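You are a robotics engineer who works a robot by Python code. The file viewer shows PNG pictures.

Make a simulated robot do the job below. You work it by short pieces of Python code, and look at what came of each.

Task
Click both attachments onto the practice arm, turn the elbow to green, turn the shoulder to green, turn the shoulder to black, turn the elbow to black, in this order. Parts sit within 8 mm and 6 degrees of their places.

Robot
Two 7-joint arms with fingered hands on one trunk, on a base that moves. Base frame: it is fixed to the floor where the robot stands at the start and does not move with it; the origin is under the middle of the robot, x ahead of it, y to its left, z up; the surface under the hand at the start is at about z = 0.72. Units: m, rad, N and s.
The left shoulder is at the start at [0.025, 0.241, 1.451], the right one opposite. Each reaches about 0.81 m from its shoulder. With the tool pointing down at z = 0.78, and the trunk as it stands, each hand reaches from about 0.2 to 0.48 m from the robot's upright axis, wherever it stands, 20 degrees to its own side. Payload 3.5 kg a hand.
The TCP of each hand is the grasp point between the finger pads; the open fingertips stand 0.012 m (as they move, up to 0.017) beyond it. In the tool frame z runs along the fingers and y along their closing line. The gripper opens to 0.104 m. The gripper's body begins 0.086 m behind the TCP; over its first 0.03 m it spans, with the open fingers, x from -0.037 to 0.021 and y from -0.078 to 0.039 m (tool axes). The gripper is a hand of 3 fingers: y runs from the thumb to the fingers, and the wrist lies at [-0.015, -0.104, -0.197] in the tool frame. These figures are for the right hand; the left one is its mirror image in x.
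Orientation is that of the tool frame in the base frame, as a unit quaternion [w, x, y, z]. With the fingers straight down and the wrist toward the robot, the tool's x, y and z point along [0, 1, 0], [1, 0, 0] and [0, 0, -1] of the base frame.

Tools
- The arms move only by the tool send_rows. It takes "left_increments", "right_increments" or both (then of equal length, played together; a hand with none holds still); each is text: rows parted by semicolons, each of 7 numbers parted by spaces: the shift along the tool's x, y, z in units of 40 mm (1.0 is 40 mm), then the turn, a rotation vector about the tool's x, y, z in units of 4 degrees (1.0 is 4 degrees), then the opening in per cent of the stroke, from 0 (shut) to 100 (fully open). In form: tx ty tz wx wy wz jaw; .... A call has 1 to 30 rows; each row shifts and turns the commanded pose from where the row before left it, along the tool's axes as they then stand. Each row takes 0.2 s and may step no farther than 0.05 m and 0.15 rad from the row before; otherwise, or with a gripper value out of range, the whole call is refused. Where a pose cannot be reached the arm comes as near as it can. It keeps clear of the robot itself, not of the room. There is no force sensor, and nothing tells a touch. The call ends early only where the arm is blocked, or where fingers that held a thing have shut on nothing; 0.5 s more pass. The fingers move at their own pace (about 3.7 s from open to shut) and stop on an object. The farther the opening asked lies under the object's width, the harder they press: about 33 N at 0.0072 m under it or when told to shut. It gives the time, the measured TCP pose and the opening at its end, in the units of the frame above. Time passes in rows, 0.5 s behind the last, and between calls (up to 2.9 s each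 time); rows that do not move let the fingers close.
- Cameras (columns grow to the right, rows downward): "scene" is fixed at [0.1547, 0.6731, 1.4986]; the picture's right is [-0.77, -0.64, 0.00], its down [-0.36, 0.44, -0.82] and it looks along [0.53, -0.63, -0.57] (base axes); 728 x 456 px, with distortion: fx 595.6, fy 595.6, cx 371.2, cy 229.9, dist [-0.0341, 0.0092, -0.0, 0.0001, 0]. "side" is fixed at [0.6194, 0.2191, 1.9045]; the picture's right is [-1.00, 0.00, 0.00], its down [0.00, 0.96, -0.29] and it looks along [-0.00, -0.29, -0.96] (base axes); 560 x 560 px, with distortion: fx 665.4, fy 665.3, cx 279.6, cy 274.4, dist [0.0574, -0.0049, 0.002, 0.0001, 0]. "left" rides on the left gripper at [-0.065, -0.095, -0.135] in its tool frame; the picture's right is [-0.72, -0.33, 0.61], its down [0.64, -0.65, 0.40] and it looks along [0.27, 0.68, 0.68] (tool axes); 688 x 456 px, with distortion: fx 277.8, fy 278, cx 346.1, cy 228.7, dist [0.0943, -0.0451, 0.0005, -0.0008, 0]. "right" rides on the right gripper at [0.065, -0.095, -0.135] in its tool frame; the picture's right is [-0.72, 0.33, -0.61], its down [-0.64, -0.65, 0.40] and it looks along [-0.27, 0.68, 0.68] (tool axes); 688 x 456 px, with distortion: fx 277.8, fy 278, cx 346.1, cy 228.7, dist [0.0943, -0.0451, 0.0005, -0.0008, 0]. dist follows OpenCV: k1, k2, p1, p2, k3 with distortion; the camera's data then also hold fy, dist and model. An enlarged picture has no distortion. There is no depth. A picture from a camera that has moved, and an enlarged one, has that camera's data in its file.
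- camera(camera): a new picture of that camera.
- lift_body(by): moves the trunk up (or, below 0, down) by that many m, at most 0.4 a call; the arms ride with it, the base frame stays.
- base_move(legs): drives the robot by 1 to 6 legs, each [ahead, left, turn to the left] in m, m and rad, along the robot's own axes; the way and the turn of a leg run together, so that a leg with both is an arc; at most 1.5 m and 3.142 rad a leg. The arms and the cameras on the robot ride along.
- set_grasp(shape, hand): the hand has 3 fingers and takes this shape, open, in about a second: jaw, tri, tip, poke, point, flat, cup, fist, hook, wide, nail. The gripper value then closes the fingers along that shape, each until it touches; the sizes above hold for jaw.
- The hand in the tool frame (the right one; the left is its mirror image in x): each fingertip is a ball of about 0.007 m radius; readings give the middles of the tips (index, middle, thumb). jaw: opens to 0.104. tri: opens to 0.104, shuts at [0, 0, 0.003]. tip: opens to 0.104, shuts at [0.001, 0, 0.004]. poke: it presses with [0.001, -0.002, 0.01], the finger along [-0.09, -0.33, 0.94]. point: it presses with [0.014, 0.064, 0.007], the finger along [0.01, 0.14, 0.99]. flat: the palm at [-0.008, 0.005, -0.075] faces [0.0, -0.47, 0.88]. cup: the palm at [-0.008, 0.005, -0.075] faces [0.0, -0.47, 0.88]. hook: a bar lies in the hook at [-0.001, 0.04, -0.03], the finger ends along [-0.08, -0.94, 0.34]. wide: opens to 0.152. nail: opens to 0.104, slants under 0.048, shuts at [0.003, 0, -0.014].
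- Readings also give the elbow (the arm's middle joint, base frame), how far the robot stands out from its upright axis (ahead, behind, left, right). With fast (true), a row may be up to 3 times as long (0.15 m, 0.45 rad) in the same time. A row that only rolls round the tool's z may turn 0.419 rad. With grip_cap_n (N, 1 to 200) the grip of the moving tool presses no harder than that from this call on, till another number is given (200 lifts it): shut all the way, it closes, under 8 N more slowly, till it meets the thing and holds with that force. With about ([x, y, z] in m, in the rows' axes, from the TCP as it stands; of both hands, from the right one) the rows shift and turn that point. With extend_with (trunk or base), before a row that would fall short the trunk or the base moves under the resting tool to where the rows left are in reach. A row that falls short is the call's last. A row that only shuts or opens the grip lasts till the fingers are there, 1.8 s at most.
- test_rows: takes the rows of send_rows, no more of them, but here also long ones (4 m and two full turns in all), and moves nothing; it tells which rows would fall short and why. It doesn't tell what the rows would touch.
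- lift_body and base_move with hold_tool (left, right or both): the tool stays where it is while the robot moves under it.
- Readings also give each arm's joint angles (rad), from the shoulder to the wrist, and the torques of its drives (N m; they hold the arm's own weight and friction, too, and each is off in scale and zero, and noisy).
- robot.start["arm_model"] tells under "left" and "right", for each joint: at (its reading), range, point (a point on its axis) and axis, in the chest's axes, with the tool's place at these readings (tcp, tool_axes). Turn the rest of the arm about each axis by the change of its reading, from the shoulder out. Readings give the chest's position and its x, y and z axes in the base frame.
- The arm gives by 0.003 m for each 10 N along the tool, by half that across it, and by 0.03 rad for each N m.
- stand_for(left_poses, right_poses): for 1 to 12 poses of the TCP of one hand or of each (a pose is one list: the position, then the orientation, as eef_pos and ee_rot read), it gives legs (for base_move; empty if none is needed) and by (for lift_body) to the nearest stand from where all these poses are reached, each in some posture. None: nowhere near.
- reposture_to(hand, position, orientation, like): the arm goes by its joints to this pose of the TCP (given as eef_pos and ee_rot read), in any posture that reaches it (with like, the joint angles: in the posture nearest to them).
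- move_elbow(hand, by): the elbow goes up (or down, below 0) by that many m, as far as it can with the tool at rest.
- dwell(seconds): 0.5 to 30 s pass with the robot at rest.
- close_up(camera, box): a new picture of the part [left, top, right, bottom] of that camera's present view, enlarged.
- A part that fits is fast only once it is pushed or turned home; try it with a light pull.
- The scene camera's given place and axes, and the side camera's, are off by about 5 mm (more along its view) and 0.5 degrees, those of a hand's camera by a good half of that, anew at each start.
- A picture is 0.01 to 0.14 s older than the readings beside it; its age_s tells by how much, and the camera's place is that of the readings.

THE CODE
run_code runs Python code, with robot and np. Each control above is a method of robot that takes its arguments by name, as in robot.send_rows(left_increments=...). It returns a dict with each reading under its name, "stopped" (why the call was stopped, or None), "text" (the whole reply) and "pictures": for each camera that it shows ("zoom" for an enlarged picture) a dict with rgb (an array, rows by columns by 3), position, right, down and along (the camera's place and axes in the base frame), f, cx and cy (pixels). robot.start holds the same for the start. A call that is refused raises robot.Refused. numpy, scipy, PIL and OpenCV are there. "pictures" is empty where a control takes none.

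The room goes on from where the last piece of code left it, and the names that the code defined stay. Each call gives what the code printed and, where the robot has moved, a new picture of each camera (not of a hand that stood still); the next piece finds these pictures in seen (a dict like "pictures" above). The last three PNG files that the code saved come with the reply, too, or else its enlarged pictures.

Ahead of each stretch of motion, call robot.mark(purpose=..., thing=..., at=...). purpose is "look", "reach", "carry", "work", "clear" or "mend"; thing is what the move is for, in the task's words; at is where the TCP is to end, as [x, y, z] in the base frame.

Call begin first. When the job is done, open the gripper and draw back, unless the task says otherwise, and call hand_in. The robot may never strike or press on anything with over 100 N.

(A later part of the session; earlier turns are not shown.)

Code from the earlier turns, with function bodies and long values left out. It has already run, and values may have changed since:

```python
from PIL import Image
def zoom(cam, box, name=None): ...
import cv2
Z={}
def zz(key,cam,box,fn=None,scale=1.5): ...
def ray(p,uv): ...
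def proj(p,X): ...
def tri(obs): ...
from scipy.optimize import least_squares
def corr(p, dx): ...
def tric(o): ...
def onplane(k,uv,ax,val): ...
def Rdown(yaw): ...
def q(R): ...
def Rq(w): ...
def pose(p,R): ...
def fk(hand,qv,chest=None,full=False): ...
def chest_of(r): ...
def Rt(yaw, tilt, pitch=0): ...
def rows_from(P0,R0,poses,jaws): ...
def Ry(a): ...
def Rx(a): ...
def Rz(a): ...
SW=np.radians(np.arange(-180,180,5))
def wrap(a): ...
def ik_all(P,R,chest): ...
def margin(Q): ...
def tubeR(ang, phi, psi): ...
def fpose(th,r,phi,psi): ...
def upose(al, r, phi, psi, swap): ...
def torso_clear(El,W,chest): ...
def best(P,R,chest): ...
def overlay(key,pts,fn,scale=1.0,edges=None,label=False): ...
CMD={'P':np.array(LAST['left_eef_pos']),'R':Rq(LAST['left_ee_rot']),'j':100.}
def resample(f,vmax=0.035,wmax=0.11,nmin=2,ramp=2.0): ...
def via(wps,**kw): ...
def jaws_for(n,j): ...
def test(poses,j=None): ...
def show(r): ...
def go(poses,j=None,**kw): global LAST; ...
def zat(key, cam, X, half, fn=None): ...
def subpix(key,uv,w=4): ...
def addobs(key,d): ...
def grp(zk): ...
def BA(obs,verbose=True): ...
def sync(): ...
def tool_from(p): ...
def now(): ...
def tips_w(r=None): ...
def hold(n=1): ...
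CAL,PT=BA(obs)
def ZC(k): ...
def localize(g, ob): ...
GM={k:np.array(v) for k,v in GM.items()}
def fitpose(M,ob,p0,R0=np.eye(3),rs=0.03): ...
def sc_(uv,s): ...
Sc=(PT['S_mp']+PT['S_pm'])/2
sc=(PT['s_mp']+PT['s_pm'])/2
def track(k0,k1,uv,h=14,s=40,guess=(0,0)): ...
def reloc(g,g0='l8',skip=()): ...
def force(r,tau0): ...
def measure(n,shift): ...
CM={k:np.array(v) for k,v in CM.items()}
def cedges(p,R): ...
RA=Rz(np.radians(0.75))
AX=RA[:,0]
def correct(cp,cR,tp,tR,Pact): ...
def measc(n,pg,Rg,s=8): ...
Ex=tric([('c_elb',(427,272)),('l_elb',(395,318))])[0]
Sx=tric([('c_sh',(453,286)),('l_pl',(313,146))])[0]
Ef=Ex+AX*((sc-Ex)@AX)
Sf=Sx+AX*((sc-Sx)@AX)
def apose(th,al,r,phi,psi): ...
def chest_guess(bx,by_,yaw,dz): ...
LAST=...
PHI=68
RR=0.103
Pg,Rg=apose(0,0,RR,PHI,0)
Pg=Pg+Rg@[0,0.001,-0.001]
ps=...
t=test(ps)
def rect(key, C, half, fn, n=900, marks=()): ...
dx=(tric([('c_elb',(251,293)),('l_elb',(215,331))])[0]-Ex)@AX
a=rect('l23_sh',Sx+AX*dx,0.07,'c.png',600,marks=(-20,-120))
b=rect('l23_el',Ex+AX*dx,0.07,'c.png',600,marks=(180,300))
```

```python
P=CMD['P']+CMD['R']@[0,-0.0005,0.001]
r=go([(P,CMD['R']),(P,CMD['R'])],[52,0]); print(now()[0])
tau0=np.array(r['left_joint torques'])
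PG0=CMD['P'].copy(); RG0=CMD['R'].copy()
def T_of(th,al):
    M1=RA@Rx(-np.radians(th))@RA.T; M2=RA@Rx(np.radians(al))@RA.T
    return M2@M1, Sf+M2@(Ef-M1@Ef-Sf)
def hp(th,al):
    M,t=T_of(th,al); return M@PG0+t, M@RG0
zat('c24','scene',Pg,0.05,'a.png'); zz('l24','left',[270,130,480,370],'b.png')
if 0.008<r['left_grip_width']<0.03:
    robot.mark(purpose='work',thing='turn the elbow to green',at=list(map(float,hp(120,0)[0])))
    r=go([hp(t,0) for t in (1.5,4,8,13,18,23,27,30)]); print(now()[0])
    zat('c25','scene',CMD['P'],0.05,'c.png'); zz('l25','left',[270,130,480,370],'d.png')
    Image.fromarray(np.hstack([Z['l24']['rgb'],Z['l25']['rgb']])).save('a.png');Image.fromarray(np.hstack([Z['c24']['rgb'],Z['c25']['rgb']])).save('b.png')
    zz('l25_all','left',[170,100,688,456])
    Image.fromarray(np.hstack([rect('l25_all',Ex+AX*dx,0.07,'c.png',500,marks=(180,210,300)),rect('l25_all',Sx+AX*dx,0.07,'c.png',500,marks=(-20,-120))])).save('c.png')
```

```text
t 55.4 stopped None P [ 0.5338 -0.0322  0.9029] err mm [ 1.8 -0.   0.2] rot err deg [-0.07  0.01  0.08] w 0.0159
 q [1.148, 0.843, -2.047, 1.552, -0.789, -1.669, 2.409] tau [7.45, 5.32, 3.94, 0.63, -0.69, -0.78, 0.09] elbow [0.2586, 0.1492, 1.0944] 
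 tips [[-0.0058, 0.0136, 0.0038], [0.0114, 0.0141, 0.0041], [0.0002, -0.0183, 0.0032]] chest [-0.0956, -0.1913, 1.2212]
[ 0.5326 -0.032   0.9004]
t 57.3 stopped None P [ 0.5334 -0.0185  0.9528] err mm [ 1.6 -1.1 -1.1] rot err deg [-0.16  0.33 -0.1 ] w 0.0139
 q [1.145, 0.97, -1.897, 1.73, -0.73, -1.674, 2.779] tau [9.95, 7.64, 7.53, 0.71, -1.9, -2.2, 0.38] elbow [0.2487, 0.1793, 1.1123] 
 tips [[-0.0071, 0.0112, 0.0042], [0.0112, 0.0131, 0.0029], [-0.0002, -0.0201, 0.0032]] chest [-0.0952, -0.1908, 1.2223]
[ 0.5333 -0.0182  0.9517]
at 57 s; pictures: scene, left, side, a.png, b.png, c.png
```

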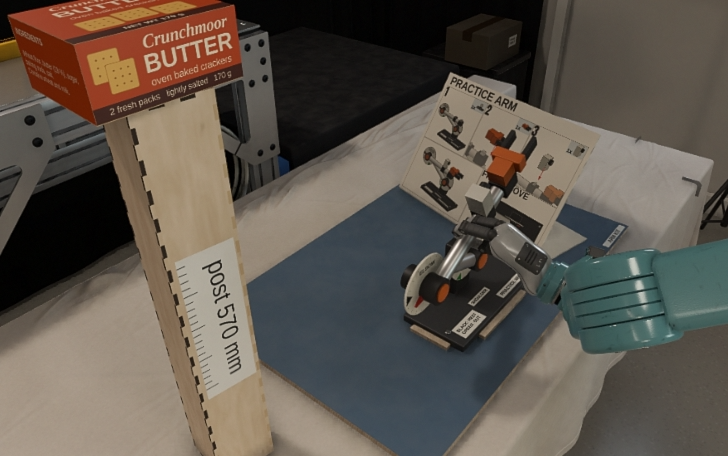

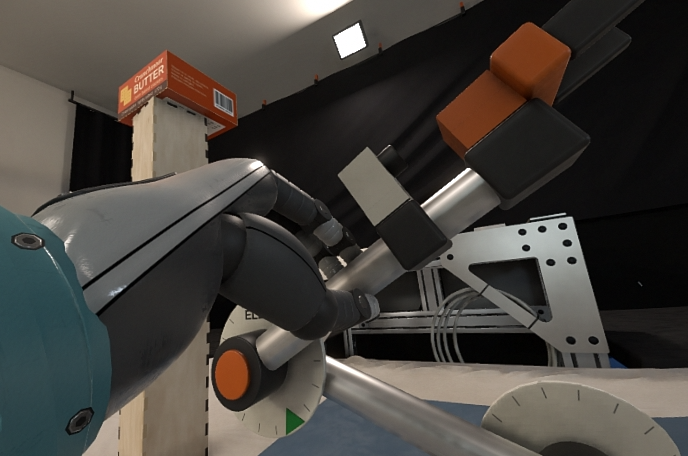

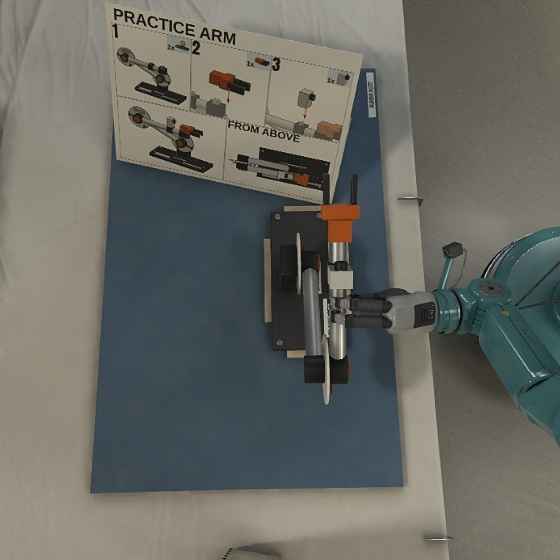

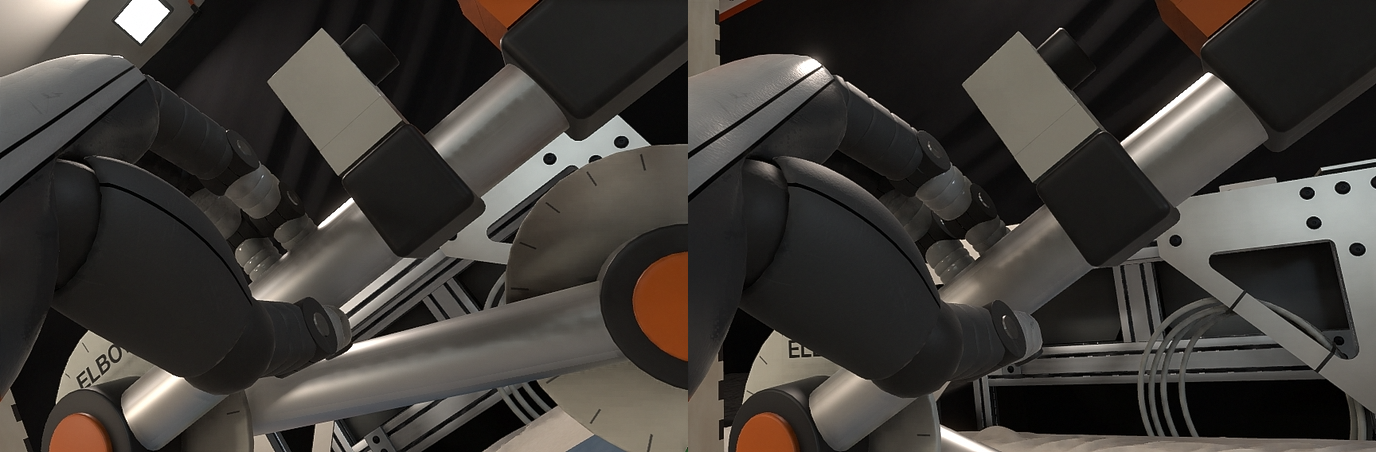

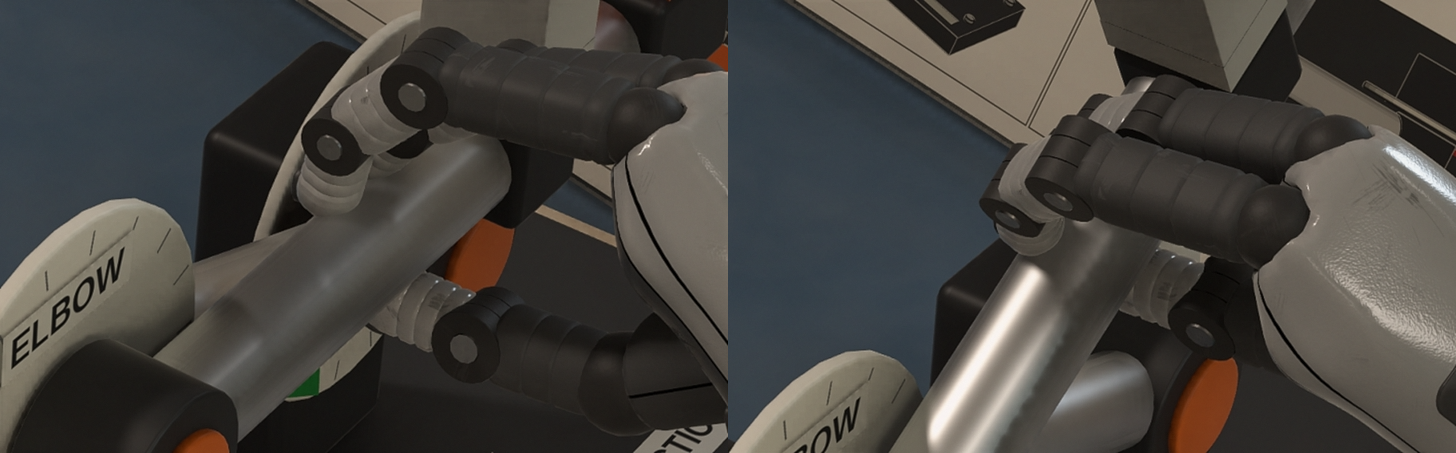

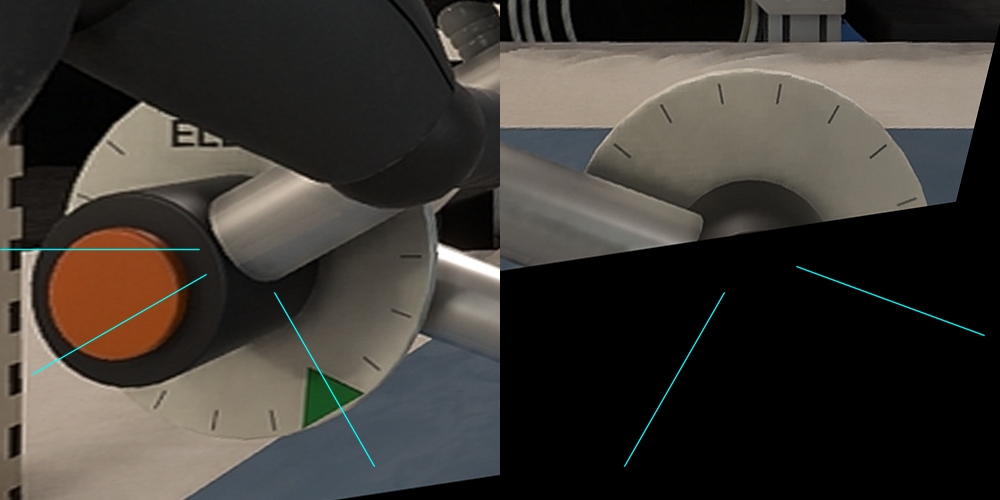

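```python
ch=chest_of(LAST)
for t,a in [(30,0),(45,0),(60,0),(75,0),(90,0),(105,0),(121,0),(120,20),(120,40),(120,60),(120,80),(120,101)]:
    Q,El,W,d=ik_all(*hp(t,a),ch); m=margin(Q); ok=np.degrees(SW[m>0.02]); i=m.argmax()
    print(t,a,'swivel ok',ok.min().round(),ok.max().round(),len(ok),'best',np.degrees(SW[i]).round(),Q[i].round(2),El[i].round(2))
Q,El,W,d=ik_all(*hp(30,0),ch); print(np.degrees(SW[np.linalg.norm(Q-LAST['left_joint angles'],axis=1).argmin()]))
def arc(a,b,**kw):
    a=np.array(a,float);b=np.array(b,float)
    return resample(lambda s:hp(*(a+(b-a)*s)),**kw)
ps=arc((30,0),(120,0),vmax=0.022,wmax=0.095,ramp=2.5); print(len(ps),test(ps))
```

```text
30 0 swivel ok -30.0 125.0 31 best 25.0 [ 0.06  0.34 -0.08  1.73 -1.51 -0.67  2.28] [0.06 0.11 0.93]
45 0 swivel ok -130.0 105.0 29 best 20.0 [ 0.05  0.28  0.02  1.81 -1.37 -0.62  2.34] [0.05 0.1  0.93]
60 0 swivel ok -135.0 130.0 29 best 15.0 [ 0.04  0.22  0.13  1.87 -1.19 -0.57  2.38] [0.05 0.09 0.93]
75 0 swivel ok -135.0 125.0 30 best 10.0 [ 0.05  0.16  0.25  1.91 -0.95 -0.52  2.37] [0.04 0.07 0.92]
90 0 swivel ok -135.0 125.0 31 best 10.0 [ 0.04  0.17  0.32  1.94 -0.73 -0.53  2.42] [0.04 0.08 0.92]
105 0 swivel ok -135.0 125.0 36 best 100.0 [ 0.64  1.32 -1.19  1.93 -0.55 -1.34 -2.39] [0.17 0.27 1.14]
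121 0 swivel ok -135.0 120.0 41 best 80.0 [-0.08  1.11 -0.28  1.91 -0.61 -1.04 -2.38] [0.11 0.27 1.08]
120 20 swivel ok -135.0 115.0 28 best 0.0 [ 0.16  0.06  0.36  2.09 -0.45 -0.7   2.15] [0.06 0.04 0.92]
120 40 swivel ok -25.0 120.0 26 best 0.0 [ 0.28  0.03  0.11  2.12 -0.77 -0.83  1.97] [0.09 0.01 0.93]
120 60 swivel ok -20.0 135.0 28 best 15.0 [ 0.44  0.15 -0.28  1.98 -1.03 -1.07  1.94] [0.14 0.02 0.95]
120 80 swivel ok -15.0 125.0 29 best 35.0 [ 0.69  0.23 -0.72  1.71 -1.1  -1.31  1.92] [0.2  0.01 0.98]
120 101 swivel ok -10.0 145.0 32 best 55.0 [ 0.95  0.15 -1.15  1.29 -1.02 -1.45  1.92] [ 0.23 -0.04  1.03]
110.0
19 every row is in reach
left fingertips at the last pose, as now bent (base frame): [[0.538, 0.136, 0.99], [0.538, 0.128, 0.974], [0.526, 0.107, 0.999]]
at 57 s; pictures: scene, side
```

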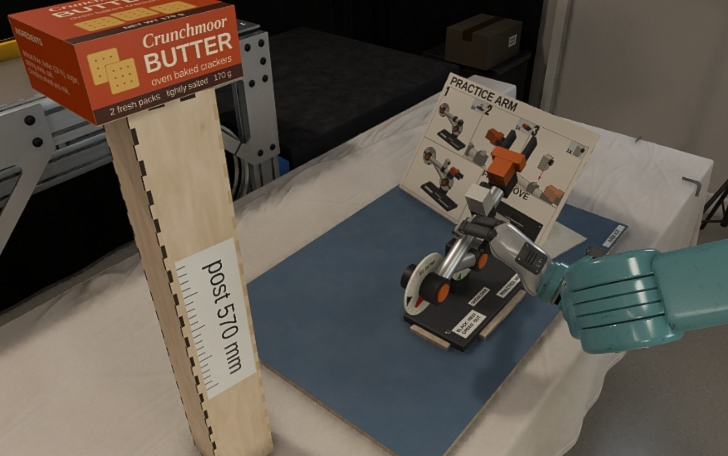

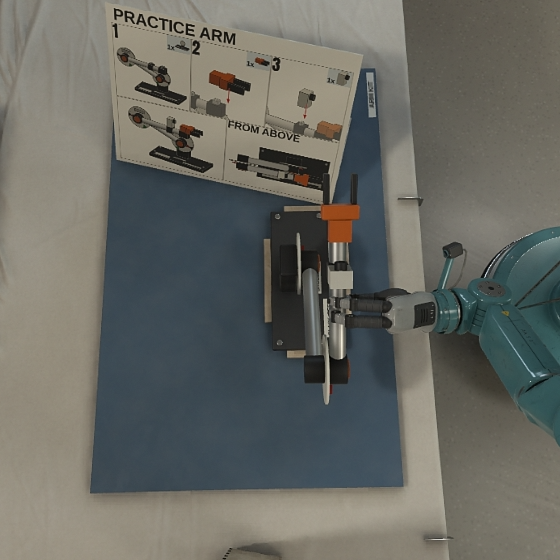

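```python
ps=arc((30,0),(120,0),vmax=0.022,wmax=0.075,ramp=2.5); t=test(ps); print(len(ps),t)
def dials(n,th,al):
    M,t=T_of(0,al); Ec=M@Ex+t
    zat('c%s_e'%n,'scene',Ec+AX*0.02,0.06); zat('c%s_s'%n,'scene',Sx+AX*0.02,0.06); zz('l%s_all'%n,'left',[170,295,380,450])
    mk=(180-al,300-al)
    ims=[rect('c%s_e'%n,Ec+AX*dx,0.07,'c.png',480,marks=mk),rect('l%s_all'%n,Ec+AX*dx,0.07,'c.png',480,marks=mk),rect('c%s_s'%n,Sx+AX*dx,0.07,'c.png',480,marks=(-20,-120))]
    Image.fromarray(np.hstack(ims)).save('c.png')
g0=np.array([Sc[0],Sc[1],0.9172]); c0=np.array([sc[0],sc[1],0.9172])
def model_pts(th,al):
    M,t=T_of(th,al)
    W={k:M@(g0+RA@v)+t for k,v in GM.items()}; W.update({k:M@(c0+RA@v)+t for k,v in CM.items()}); W['cap']=M@Ex+t
    return W
if 'every row' in t:
    r=go(ps); print(now()[0])
    W=model_pts(120,0)
    zat('c26','scene',(W['Cb_pp']+W['B2'])/2,0.09); overlay('c26',W,'a.png',scale=1.5,label=True)
    zat('s26','side',(W['Cb_pp']+W['cap'])/2,0.15); overlay('s26',W,'b.png',scale=1.5)
    dials(26,120,0)
```

```text
23 every row is in reach
left fingertips at the last pose, as now bent (base frame): [[0.538, 0.135, 0.991], [0.538, 0.127, 0.974], [0.526, 0.106, 0.999]]
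t 62.3 stopped None P [0.5315 0.1218 0.9888] err mm [ 1.6 -2.2 -0.1] rot err deg [-0.04  0.3   0.08] w 0.0136
 q [-0.038, 0.335, 0.342, 1.911, -0.438, -0.593, 2.866] tau [5.66, 11.5, 7.72, 11.33, -1.33, 0.62, 0.48] elbow [0.0392, 0.1312, 0.9369] 
 tips [[-0.0073, 0.0124, 0.0044], [0.0113, 0.0141, 0.0033], [-0.0003, -0.0186, 0.0026]] chest [-0.0953, -0.1911, 1.221]
[0.5313 0.1226 0.9875]
c26 B1 [266.  188.4]
c26 B2 [328.1 218.3]
c26 F1 [239.3 150. ]
c26 F2 [303.  180.1]
c26 B1b [301.6 136.2]
c26 B2b [363.9 164.7]
c26 F1b [276.4  96.3]
c26 F2b [340.3 125. ]
c26 T1 [178.8  54.4]
c26 T2 [261.3  91.5]
c26 Ct_mm [273.9 264.1]
c26 Ct_mp [334.3 294.8]
c26 Ct_pm [293.1 290.2]
c26 Ct_pp [352.4 320.6]
c26 Cb_mm [329.8 180.8]
c26 Cb_mp [390.5 209.2]
c26 Cb_pm [347.4 208.6]
c26 Cb_pp [407.  236.9]
c26 cap [505.2 340.4]
at 62 s; pictures: scene, left, side, a.png, b.png, c.png
```

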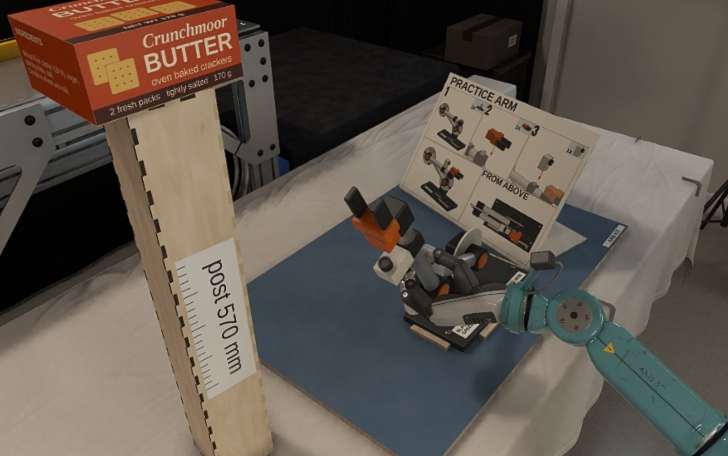

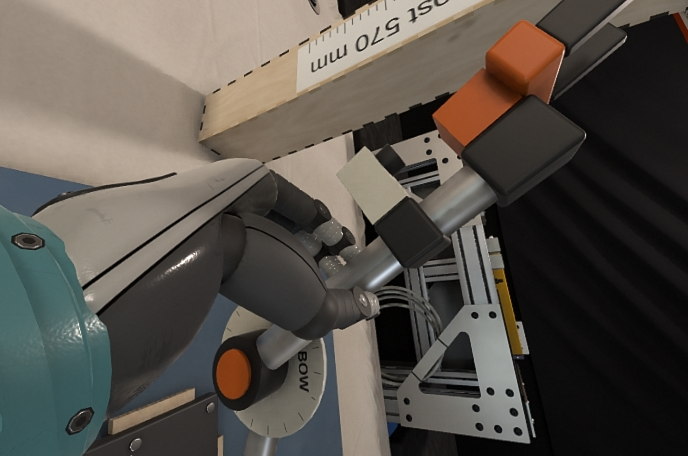

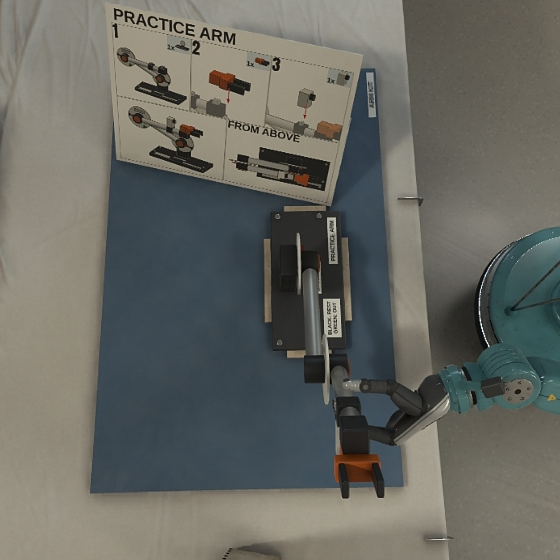

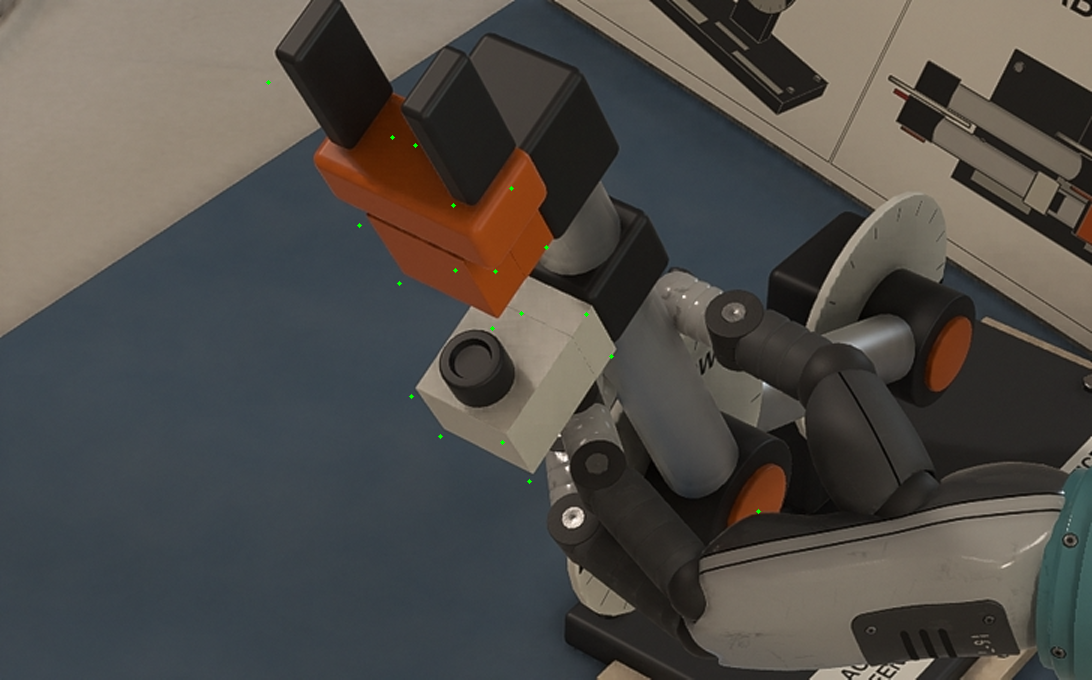

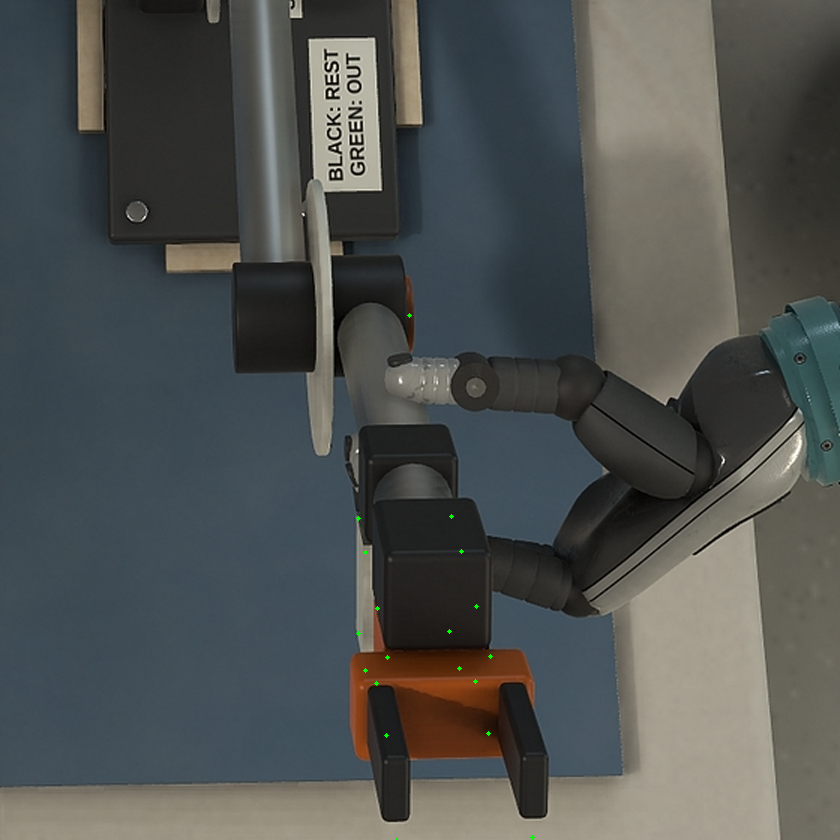

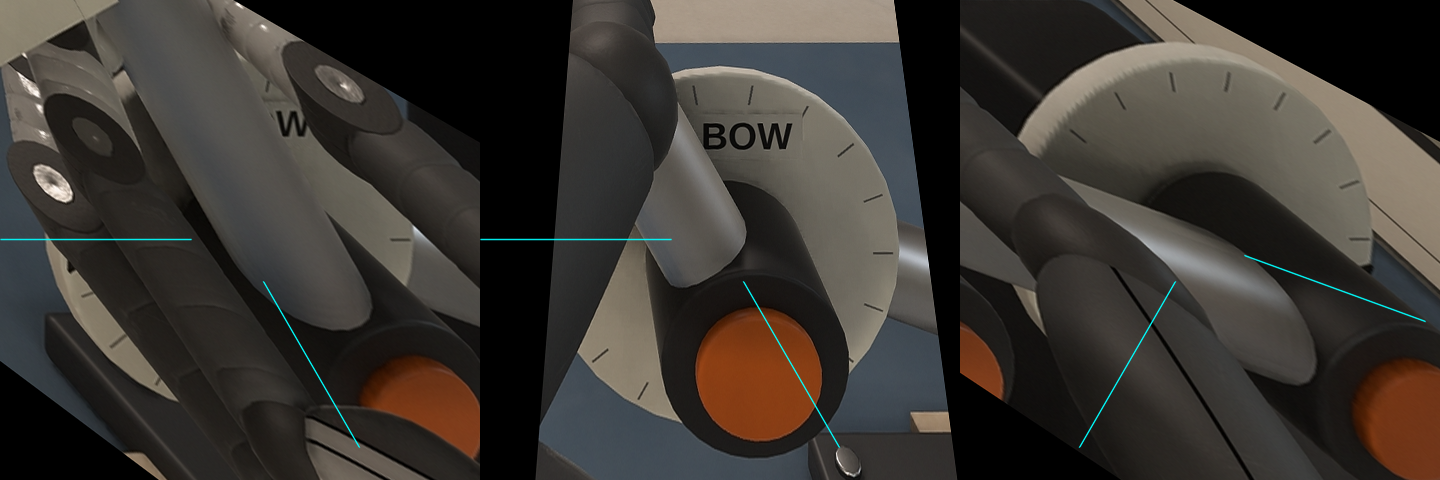

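```python
def fitang(ob,th,al):
    def f(x):
        W=model_pts(*x); return np.concatenate([proj(ZC(k),W[n])[0]-uv for k,n,uv in ob])
    s=least_squares(f,[th,al]); print('elbow,shoulder',s.x.round(2),'sd',np.sqrt(np.diag(np.linalg.inv(s.jac.T@s.jac))).round(2),s.fun.round(1)); return s.x
fitang([('c26',k,sc_(uv,1.5)) for k,uv in {'B1':(405,274),'B2':(498,318),'Ct_mm':(416,387),'Ct_mp':(506,433),'Ct_pp':(533,473),'Cb_pp':(615,349),'Cb_mp':(591,306)}.items()]+[('s26','cap',sc_((409,314.5),1.5))],120,0)
FREE=[(0.0127,[0.269,0.178,-0.328,2.431,0.037,-2.005,0.386],[5.32,0.73,1.3,4.23,-0.25,0.45,0.05]),
(0.0127,[0.155,0.71,0.216,1.805,0.796,-1.358,-0.431],[5.18,11.26,4.08,5.41,-0.05,0.51,0.13]),
(.115,[0.017,0.946,0.206,1.936,0.934,-1.175,-0.239],[4.2,11.99,5.12,3.3,-0.12,0.55,-0.01]),
(.115,[0.08,0.836,0.117,1.36,1.136,-0.871,-0.775],[4.03,13.84,4.96,4.78,0.07,0.39,0.11]),
(.115,[-0.202,0.812,0.234,1.66,1.199,-0.93,-0.609],[3.0,12.8,4.54,4.08,0.26,0.27,-0.01]),
(.115,[-0.148,0.771,0.171,1.562,1.194,-0.883,-0.679],[2.55,12.03,4.75,4.99,0.15,0.35,0.1]),
(.115,[1.271,0.559,-1.354,2.128,0.637,-1.993,1.866],[8.41,1.61,5.75,2.04,-0.54,-0.09,0.01]),
(.115,[1.353,0.59,-1.527,2.128,0.668,-1.876,1.984],[8.59,0.85,5.48,1.46,-0.55,-0.23,0.04]),
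(.115,[1.037,1.182,-1.473,1.243,2.306,-0.517,-1.728],[6.9,9.4,5.08,-0.12,0.13,0.16,0.12]),
(.115,[0.925,1.086,-1.391,1.098,2.377,-0.527,-1.866],[6.88,10.28,4.65,-0.02,0.16,0.06,0.08]),
(.115,[1.714,0.576,-1.82,2.152,1.031,-1.909,1.925],[8.49,1.09,5.36,-0.09,-0.53,-0.4,-0.01]),
(.115,[1.986,0.597,-1.99,2.302,1.162,-1.747,2.121],[7.92,-0.84,5.03,-1.89,-0.36,-0.55,0.0]),
(.115,[1.988,0.85,-2.08,1.693,1.035,-1.227,1.281],[9.36,-1.69,5.89,-2.08,-0.57,-0.03,0.11]),
(.115,[1.152,0.845,-2.047,1.56,-0.791,-1.672,2.405],[7.86,5.04,4.32,0.2,-0.5,-0.62,0.03])]
def gfeat(qv,chest):
    P,T,pts,axs=fk('left',qv,chest,True); F=np.zeros((7,4))
    for c,(X,n) in enumerate([(pts[3],3),(pts[5],5),(pts[6],6),(P,7)]):
        for j in range(n): F[j,c]=np.cross(axs[j],X-pts[j])[2]
    return F,P,pts,axs
A=np.array([gfeat(qv,(np.zeros(3),Ry(p)))[0] for p,qv,t in FREE]); B=np.array([t for _,_,t in FREE]); wj=np.array([.6,.6,.4,.4,.12,.12,.08])
gm=np.linalg.lstsq((A/wj[:,None]).reshape(-1,4),(B/wj).ravel(),rcond=None)[0]; E=B-A@gm; gb=E.mean(0); print(gm,gb,E.std(0))
def wrench(r):
    F,P,pts,axs=gfeat(r['left_joint angles'],chest_of(r)); dt=np.array(r['left_joint torques'])-F@gm-gb
    J=np.hstack([np.cross(axs,P-pts),axs]); M=np.vstack([J/wj[:,None],np.hstack([np.zeros((3,3)),np.eye(3)/0.15])])
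    return np.linalg.lstsq(M,np.concatenate([dt/wj,np.zeros(3)]),rcond=None)[0].round(2)
print('hand pushes with',wrench(LAST))
print('at 30',wrench({**LAST,'left_joint angles':[1.145,0.97,-1.897,1.73,-0.73,-1.674,2.779],'left_joint torques':[9.95,7.64,7.53,0.71,-1.9,-2.2,0.38]}))
```

```text
elbow,shoulder [119.19   0.03] sd [0.31 0.15] [-0.1 -1.   0.  -0.6 -0.7  0.4 -0.2  0.2 -0.6  0.3 -0.4 -0.  -0.2  0.2  0.2  0.5]
[23.1354  3.6197 13.4059  0.1302] [-2.16    1.8895  0.1975  0.2222 -0.0917 -0.0279  0.053 ] [0.7157 1.2917 0.2059 0.9321 0.0628 0.0641 0.0517]
hand pushes with [-10.01   6.27  12.06  -0.07   0.29   0.1 ]
at 30 [-1.62  2.74  8.64 -0.08 -0.05 -0.04]
at 62 s; pictures: none, as the robot has not moved
```

```python
robot.mark(purpose='work',thing='turn the shoulder to green',at=list(map(float,hp(120.5,100)[0])))
ps=hold(2)+arc((120,0),(120.5,25),vmax=0.02,wmax=0.075,ramp=2.5); t=test(ps+arc((120.5,25),(120.5,101),vmax=0.03)); print(len(ps),t)
if 'every row' in t:
    r=go(ps); print(now()[0],wrench(r))
    W=model_pts(120,25)
    zat('c27','scene',(W['Cb_pp']*2+W['cap'])/3,0.12); overlay('c27',W,'a.png',scale=1.5)
    zat('s27','side',(W['Cb_pp']+W['cap'])/2,0.11); overlay('s27',W,'b.png',scale=1.5)
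    dials(27,120,25)
```

```text
11 every row is in reach
left fingertips at the last pose, as now bent (base frame): [[0.544, -0.319, 1.054], [0.544, -0.302, 1.048], [0.531, -0.322, 1.024]]
t 65.5 stopped None P [0.5313 0.0359 1.076 ] err mm [ 0.2 -0.3  0.1] rot err deg [ 0.01  0.26 -0.38] w 0.0141
 q [0.15, 0.243, 0.194, 2.115, -0.578, -0.852, 2.335] tau [9.94, 9.71, 3.85, 16.09, -1.6, 2.85, 0.75] elbow [0.0739, 0.0831, 0.9307] 
 tips [[-0.0052, 0.0139, 0.0044], [0.0114, 0.0149, 0.0039], [0.001, -0.0194, 0.0025]] chest [-0.0945, -0.1906, 1.2206]
[0.5313 0.0356 1.0759] [-19.47   1.05  16.68  -0.19   0.24  -0.14]
at 66 s; pictures: scene, left, side, a.png, b.png, c.png
```

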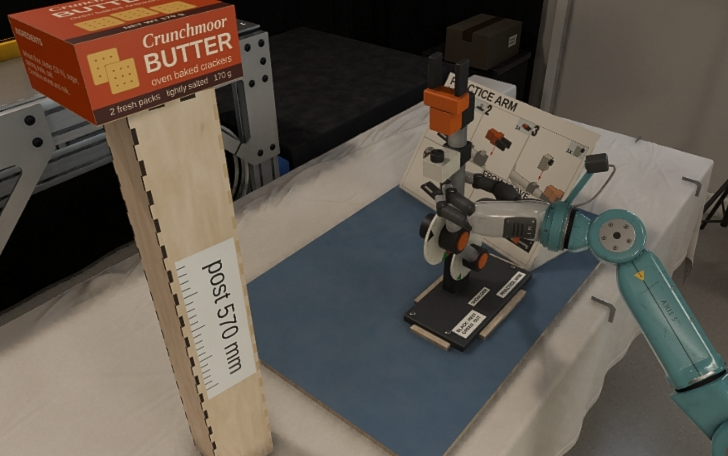

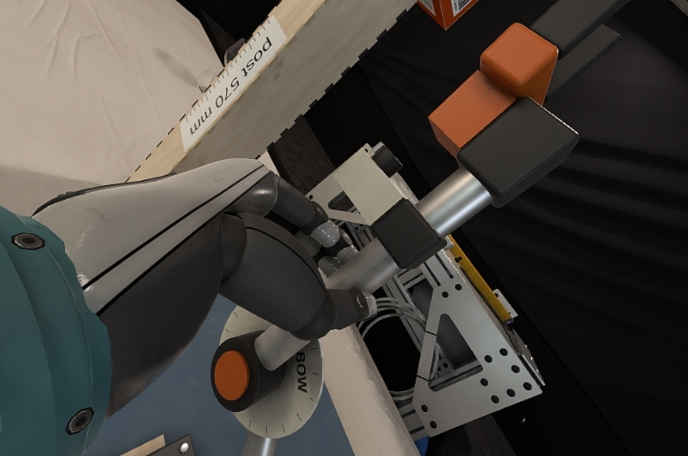

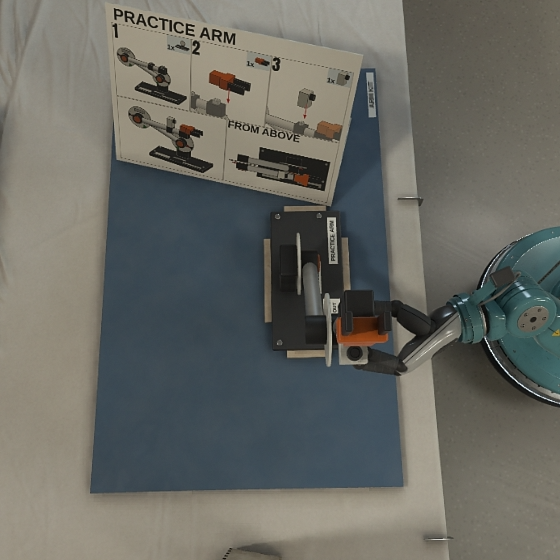

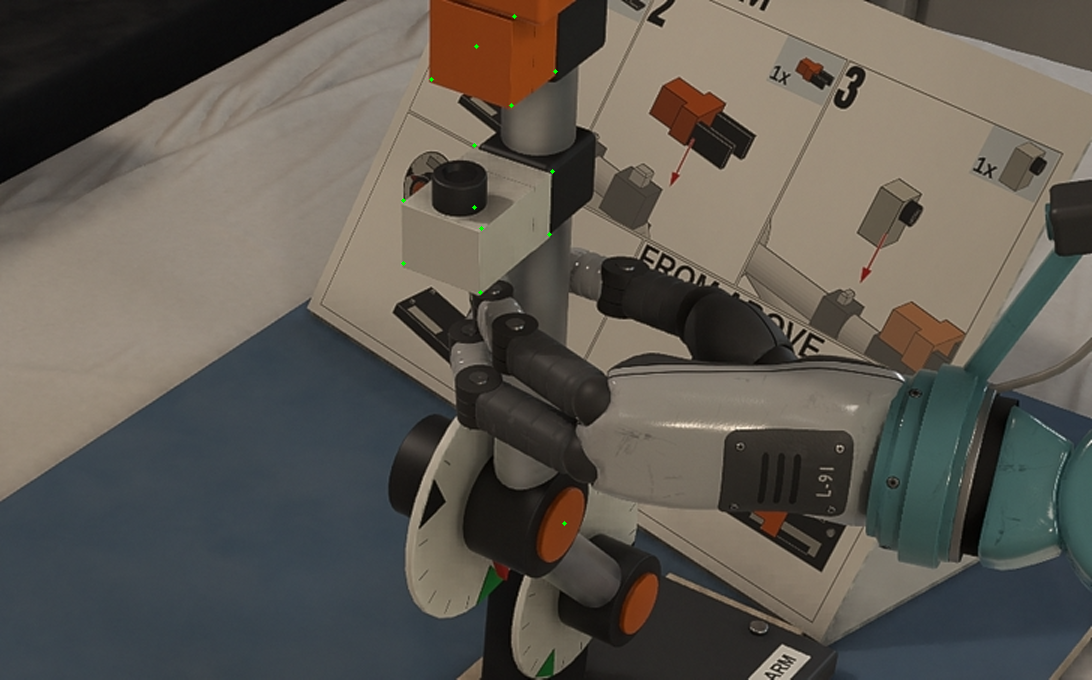

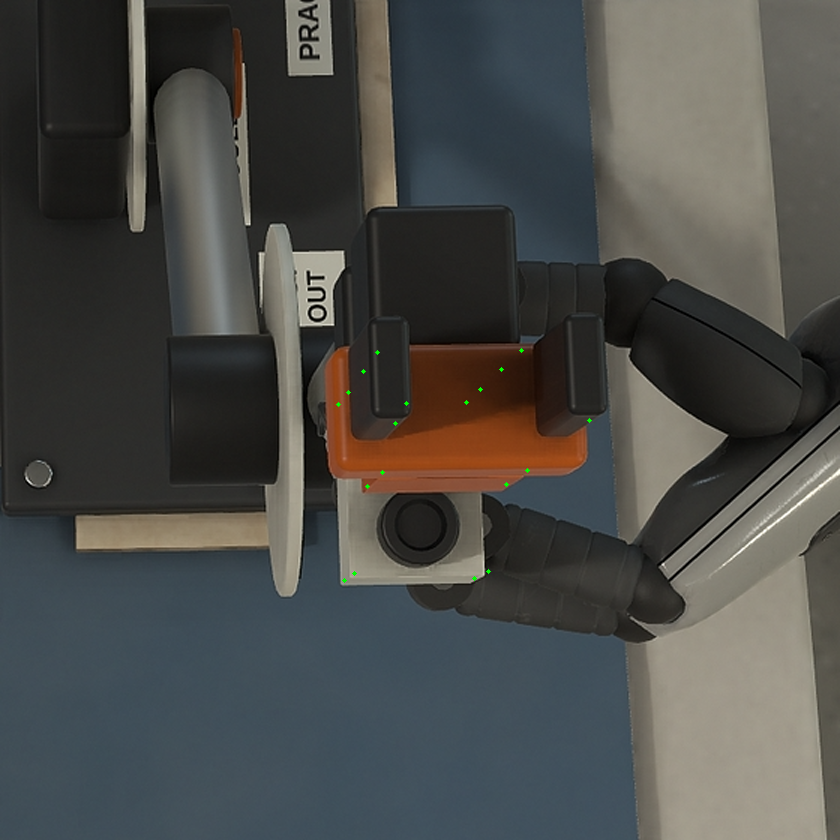

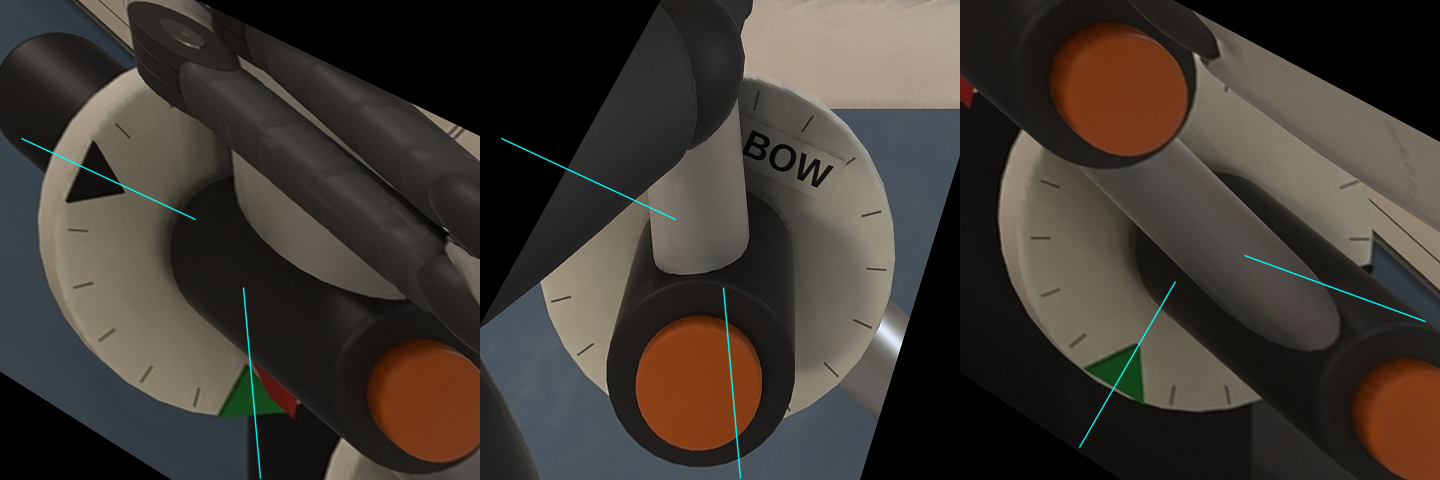

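```python
PG0=PG0+AX*0.0008
ps=arc((120.5,25),(120.3,100.3),vmax=0.022,wmax=0.075,ramp=2.5); t=test(ps); print(len(ps),t)
if 'every row' in t:
    r=go(ps); print(now()[0],wrench(r))
    W=model_pts(120,100)
    zat('c28','scene',(W['Cb_pp']+W['cap'])/2,0.10); overlay('c28',W,'a.png',scale=1.5)
    zat('s28','side',(W['B2']+W['cap'])/2,0.16); overlay('s28',W,'b.png',scale=1.8)
    dials(28,120,100)
```

```text
20 every row is in reach
left fingertips at the last pose, as now bent (base frame): [[0.545, -0.315, 1.055], [0.546, -0.299, 1.051], [0.531, -0.32, 1.025]]
t 70.0 stopped None P [ 0.5369 -0.3113  1.0474] err mm [0.5 2.1 5.5] rot err deg [ 0.05 -0.56 -0.35] w 0.014
 q [0.792, 0.063, -0.86, 1.328, -1.248, -1.267, 1.826] tau [12.57, -8.03, 0.84, 10.42, -1.77, 1.51, 0.61] elbow [0.1998, -0.054, 0.9944] 
 tips [[-0.0052, 0.0139, 0.0044], [0.0102, 0.0132, 0.0038], [0.0021, -0.0186, 0.003]] chest [-0.095, -0.1901, 1.2205]
[ 0.5378 -0.3105  1.0464] [-10.08  -6.25   6.99  -0.24   0.29   0.01]
at 70 s; pictures: scene, left, side, a.png, b.png, c.png
```

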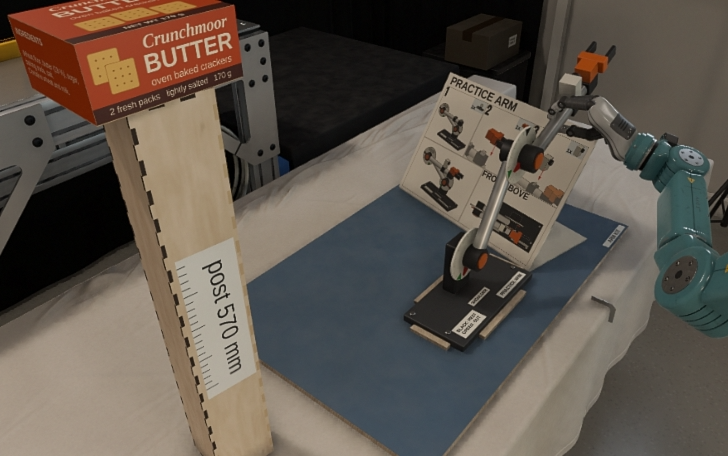

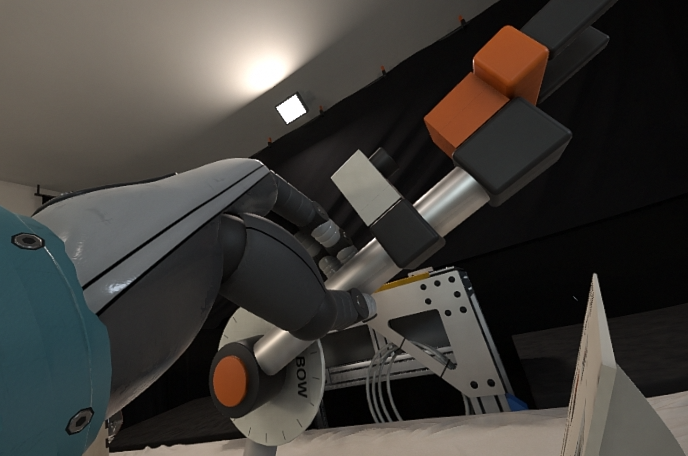

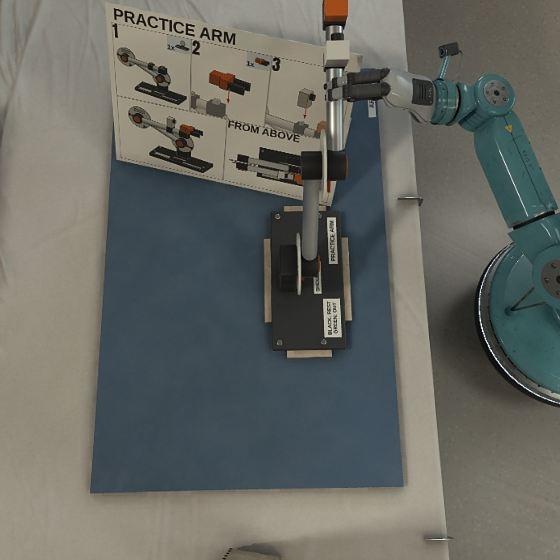

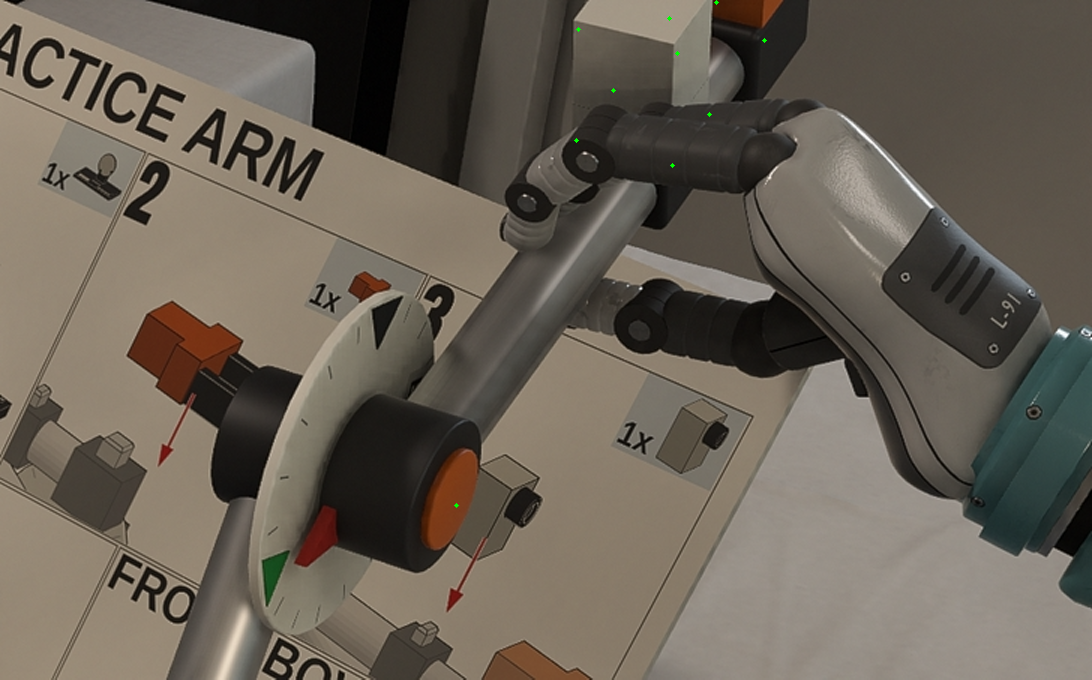

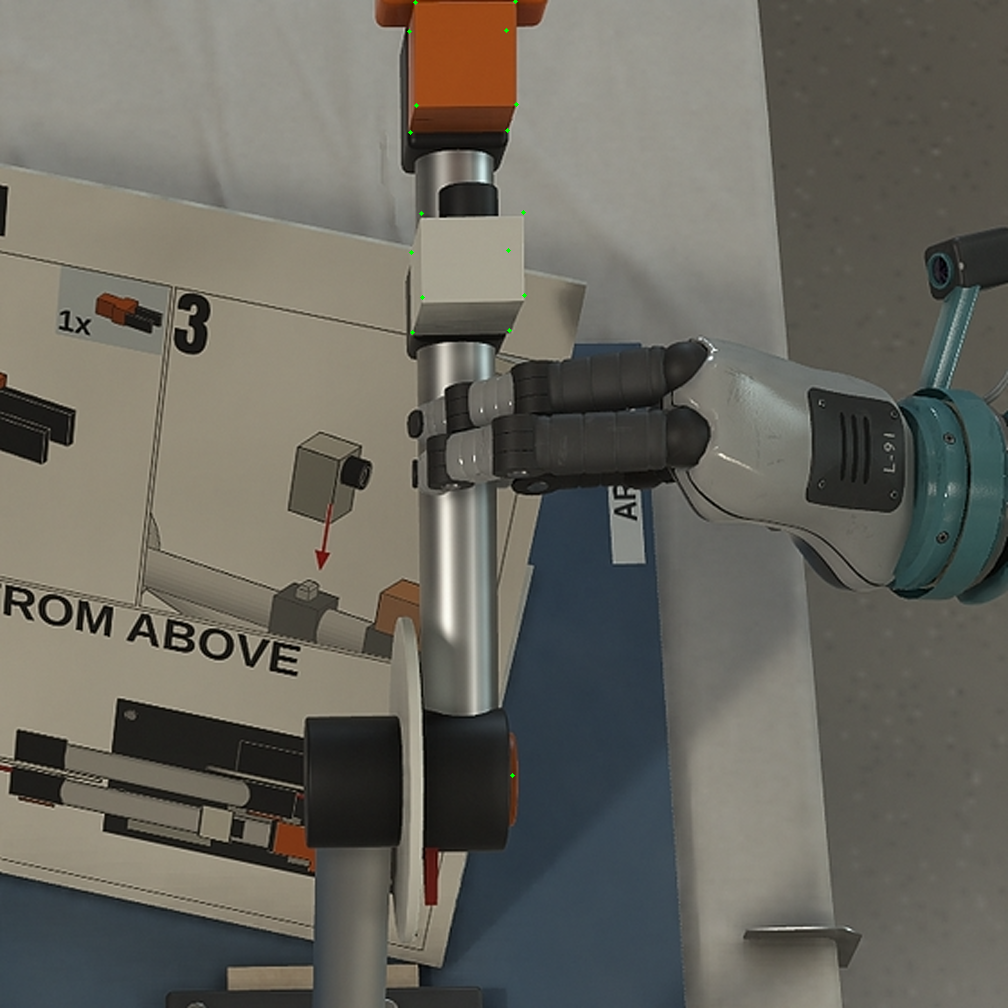

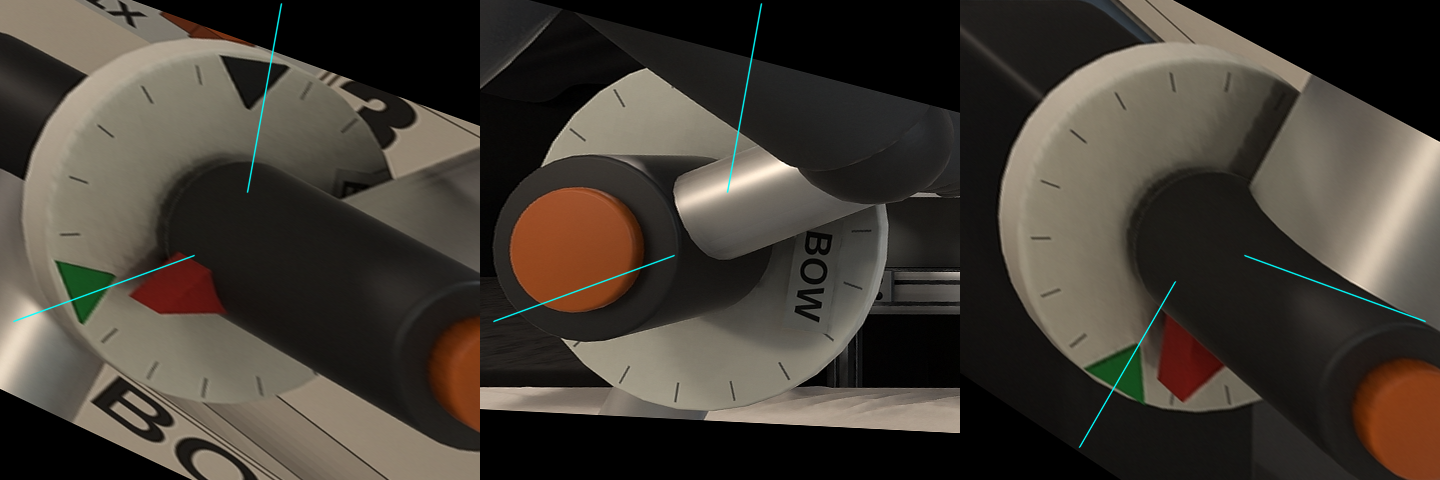

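```python
fitang([('c28',k,sc_(uv,1.5)) for k,uv in {'Ct_pm':(575,19),'Ct_pp':(674,43),'cap':(452,499)}.items()]+[('s28',k,sc_(uv,1.8)) for k,uv in {'Ct_mm':(421,218),'Ct_mp':(523,217),'Ct_pm':(422,302),'Ct_pp':(524,301),'B1':(416,107),'B2':(516,106),'cap':(512,780)}.items()],120,100)
fitang([('c27',k,sc_(uv,1.5)) for k,uv in {'B1':(429,79),'B2':(510,107),'Ct_mm':(402,202),'Ct_mp':(480,231),'Ct_pm':(402,265),'Ct_pp':(479,294),'cap':(562,525)}.items()],120,25)
# pointer tip in its own plane
for k,uv in (('c28',sc_((296,563),1.5)),):
    pass
zz('l28','left',[270,130,480,370]); Image.fromarray(np.hstack([Z['l24']['rgb'],Z['l28']['rgb']])).save('a.png')
zat('s28b','side',now()[0],0.05,'b.png')
```

```text
elbow,shoulder [120.73  99.28] sd [0.32 0.12] [-1.   1.  -0.6  1.1  0.5  3.   1.1  0.2  1.3 -0.1  1.1  0.5  1.1  0.2  1.   0.   1.2 -0.2  0.3 -0.5]
elbow,shoulder [119.74  24.75] sd [0.31 0.14] [ 0.8  1.3  0.1  0.  -0.2 -0.1 -0.  -0.5  0.1  0.  -0.   0.   0.7 -0.1]
at 70 s; pictures: a.png, b.png
```

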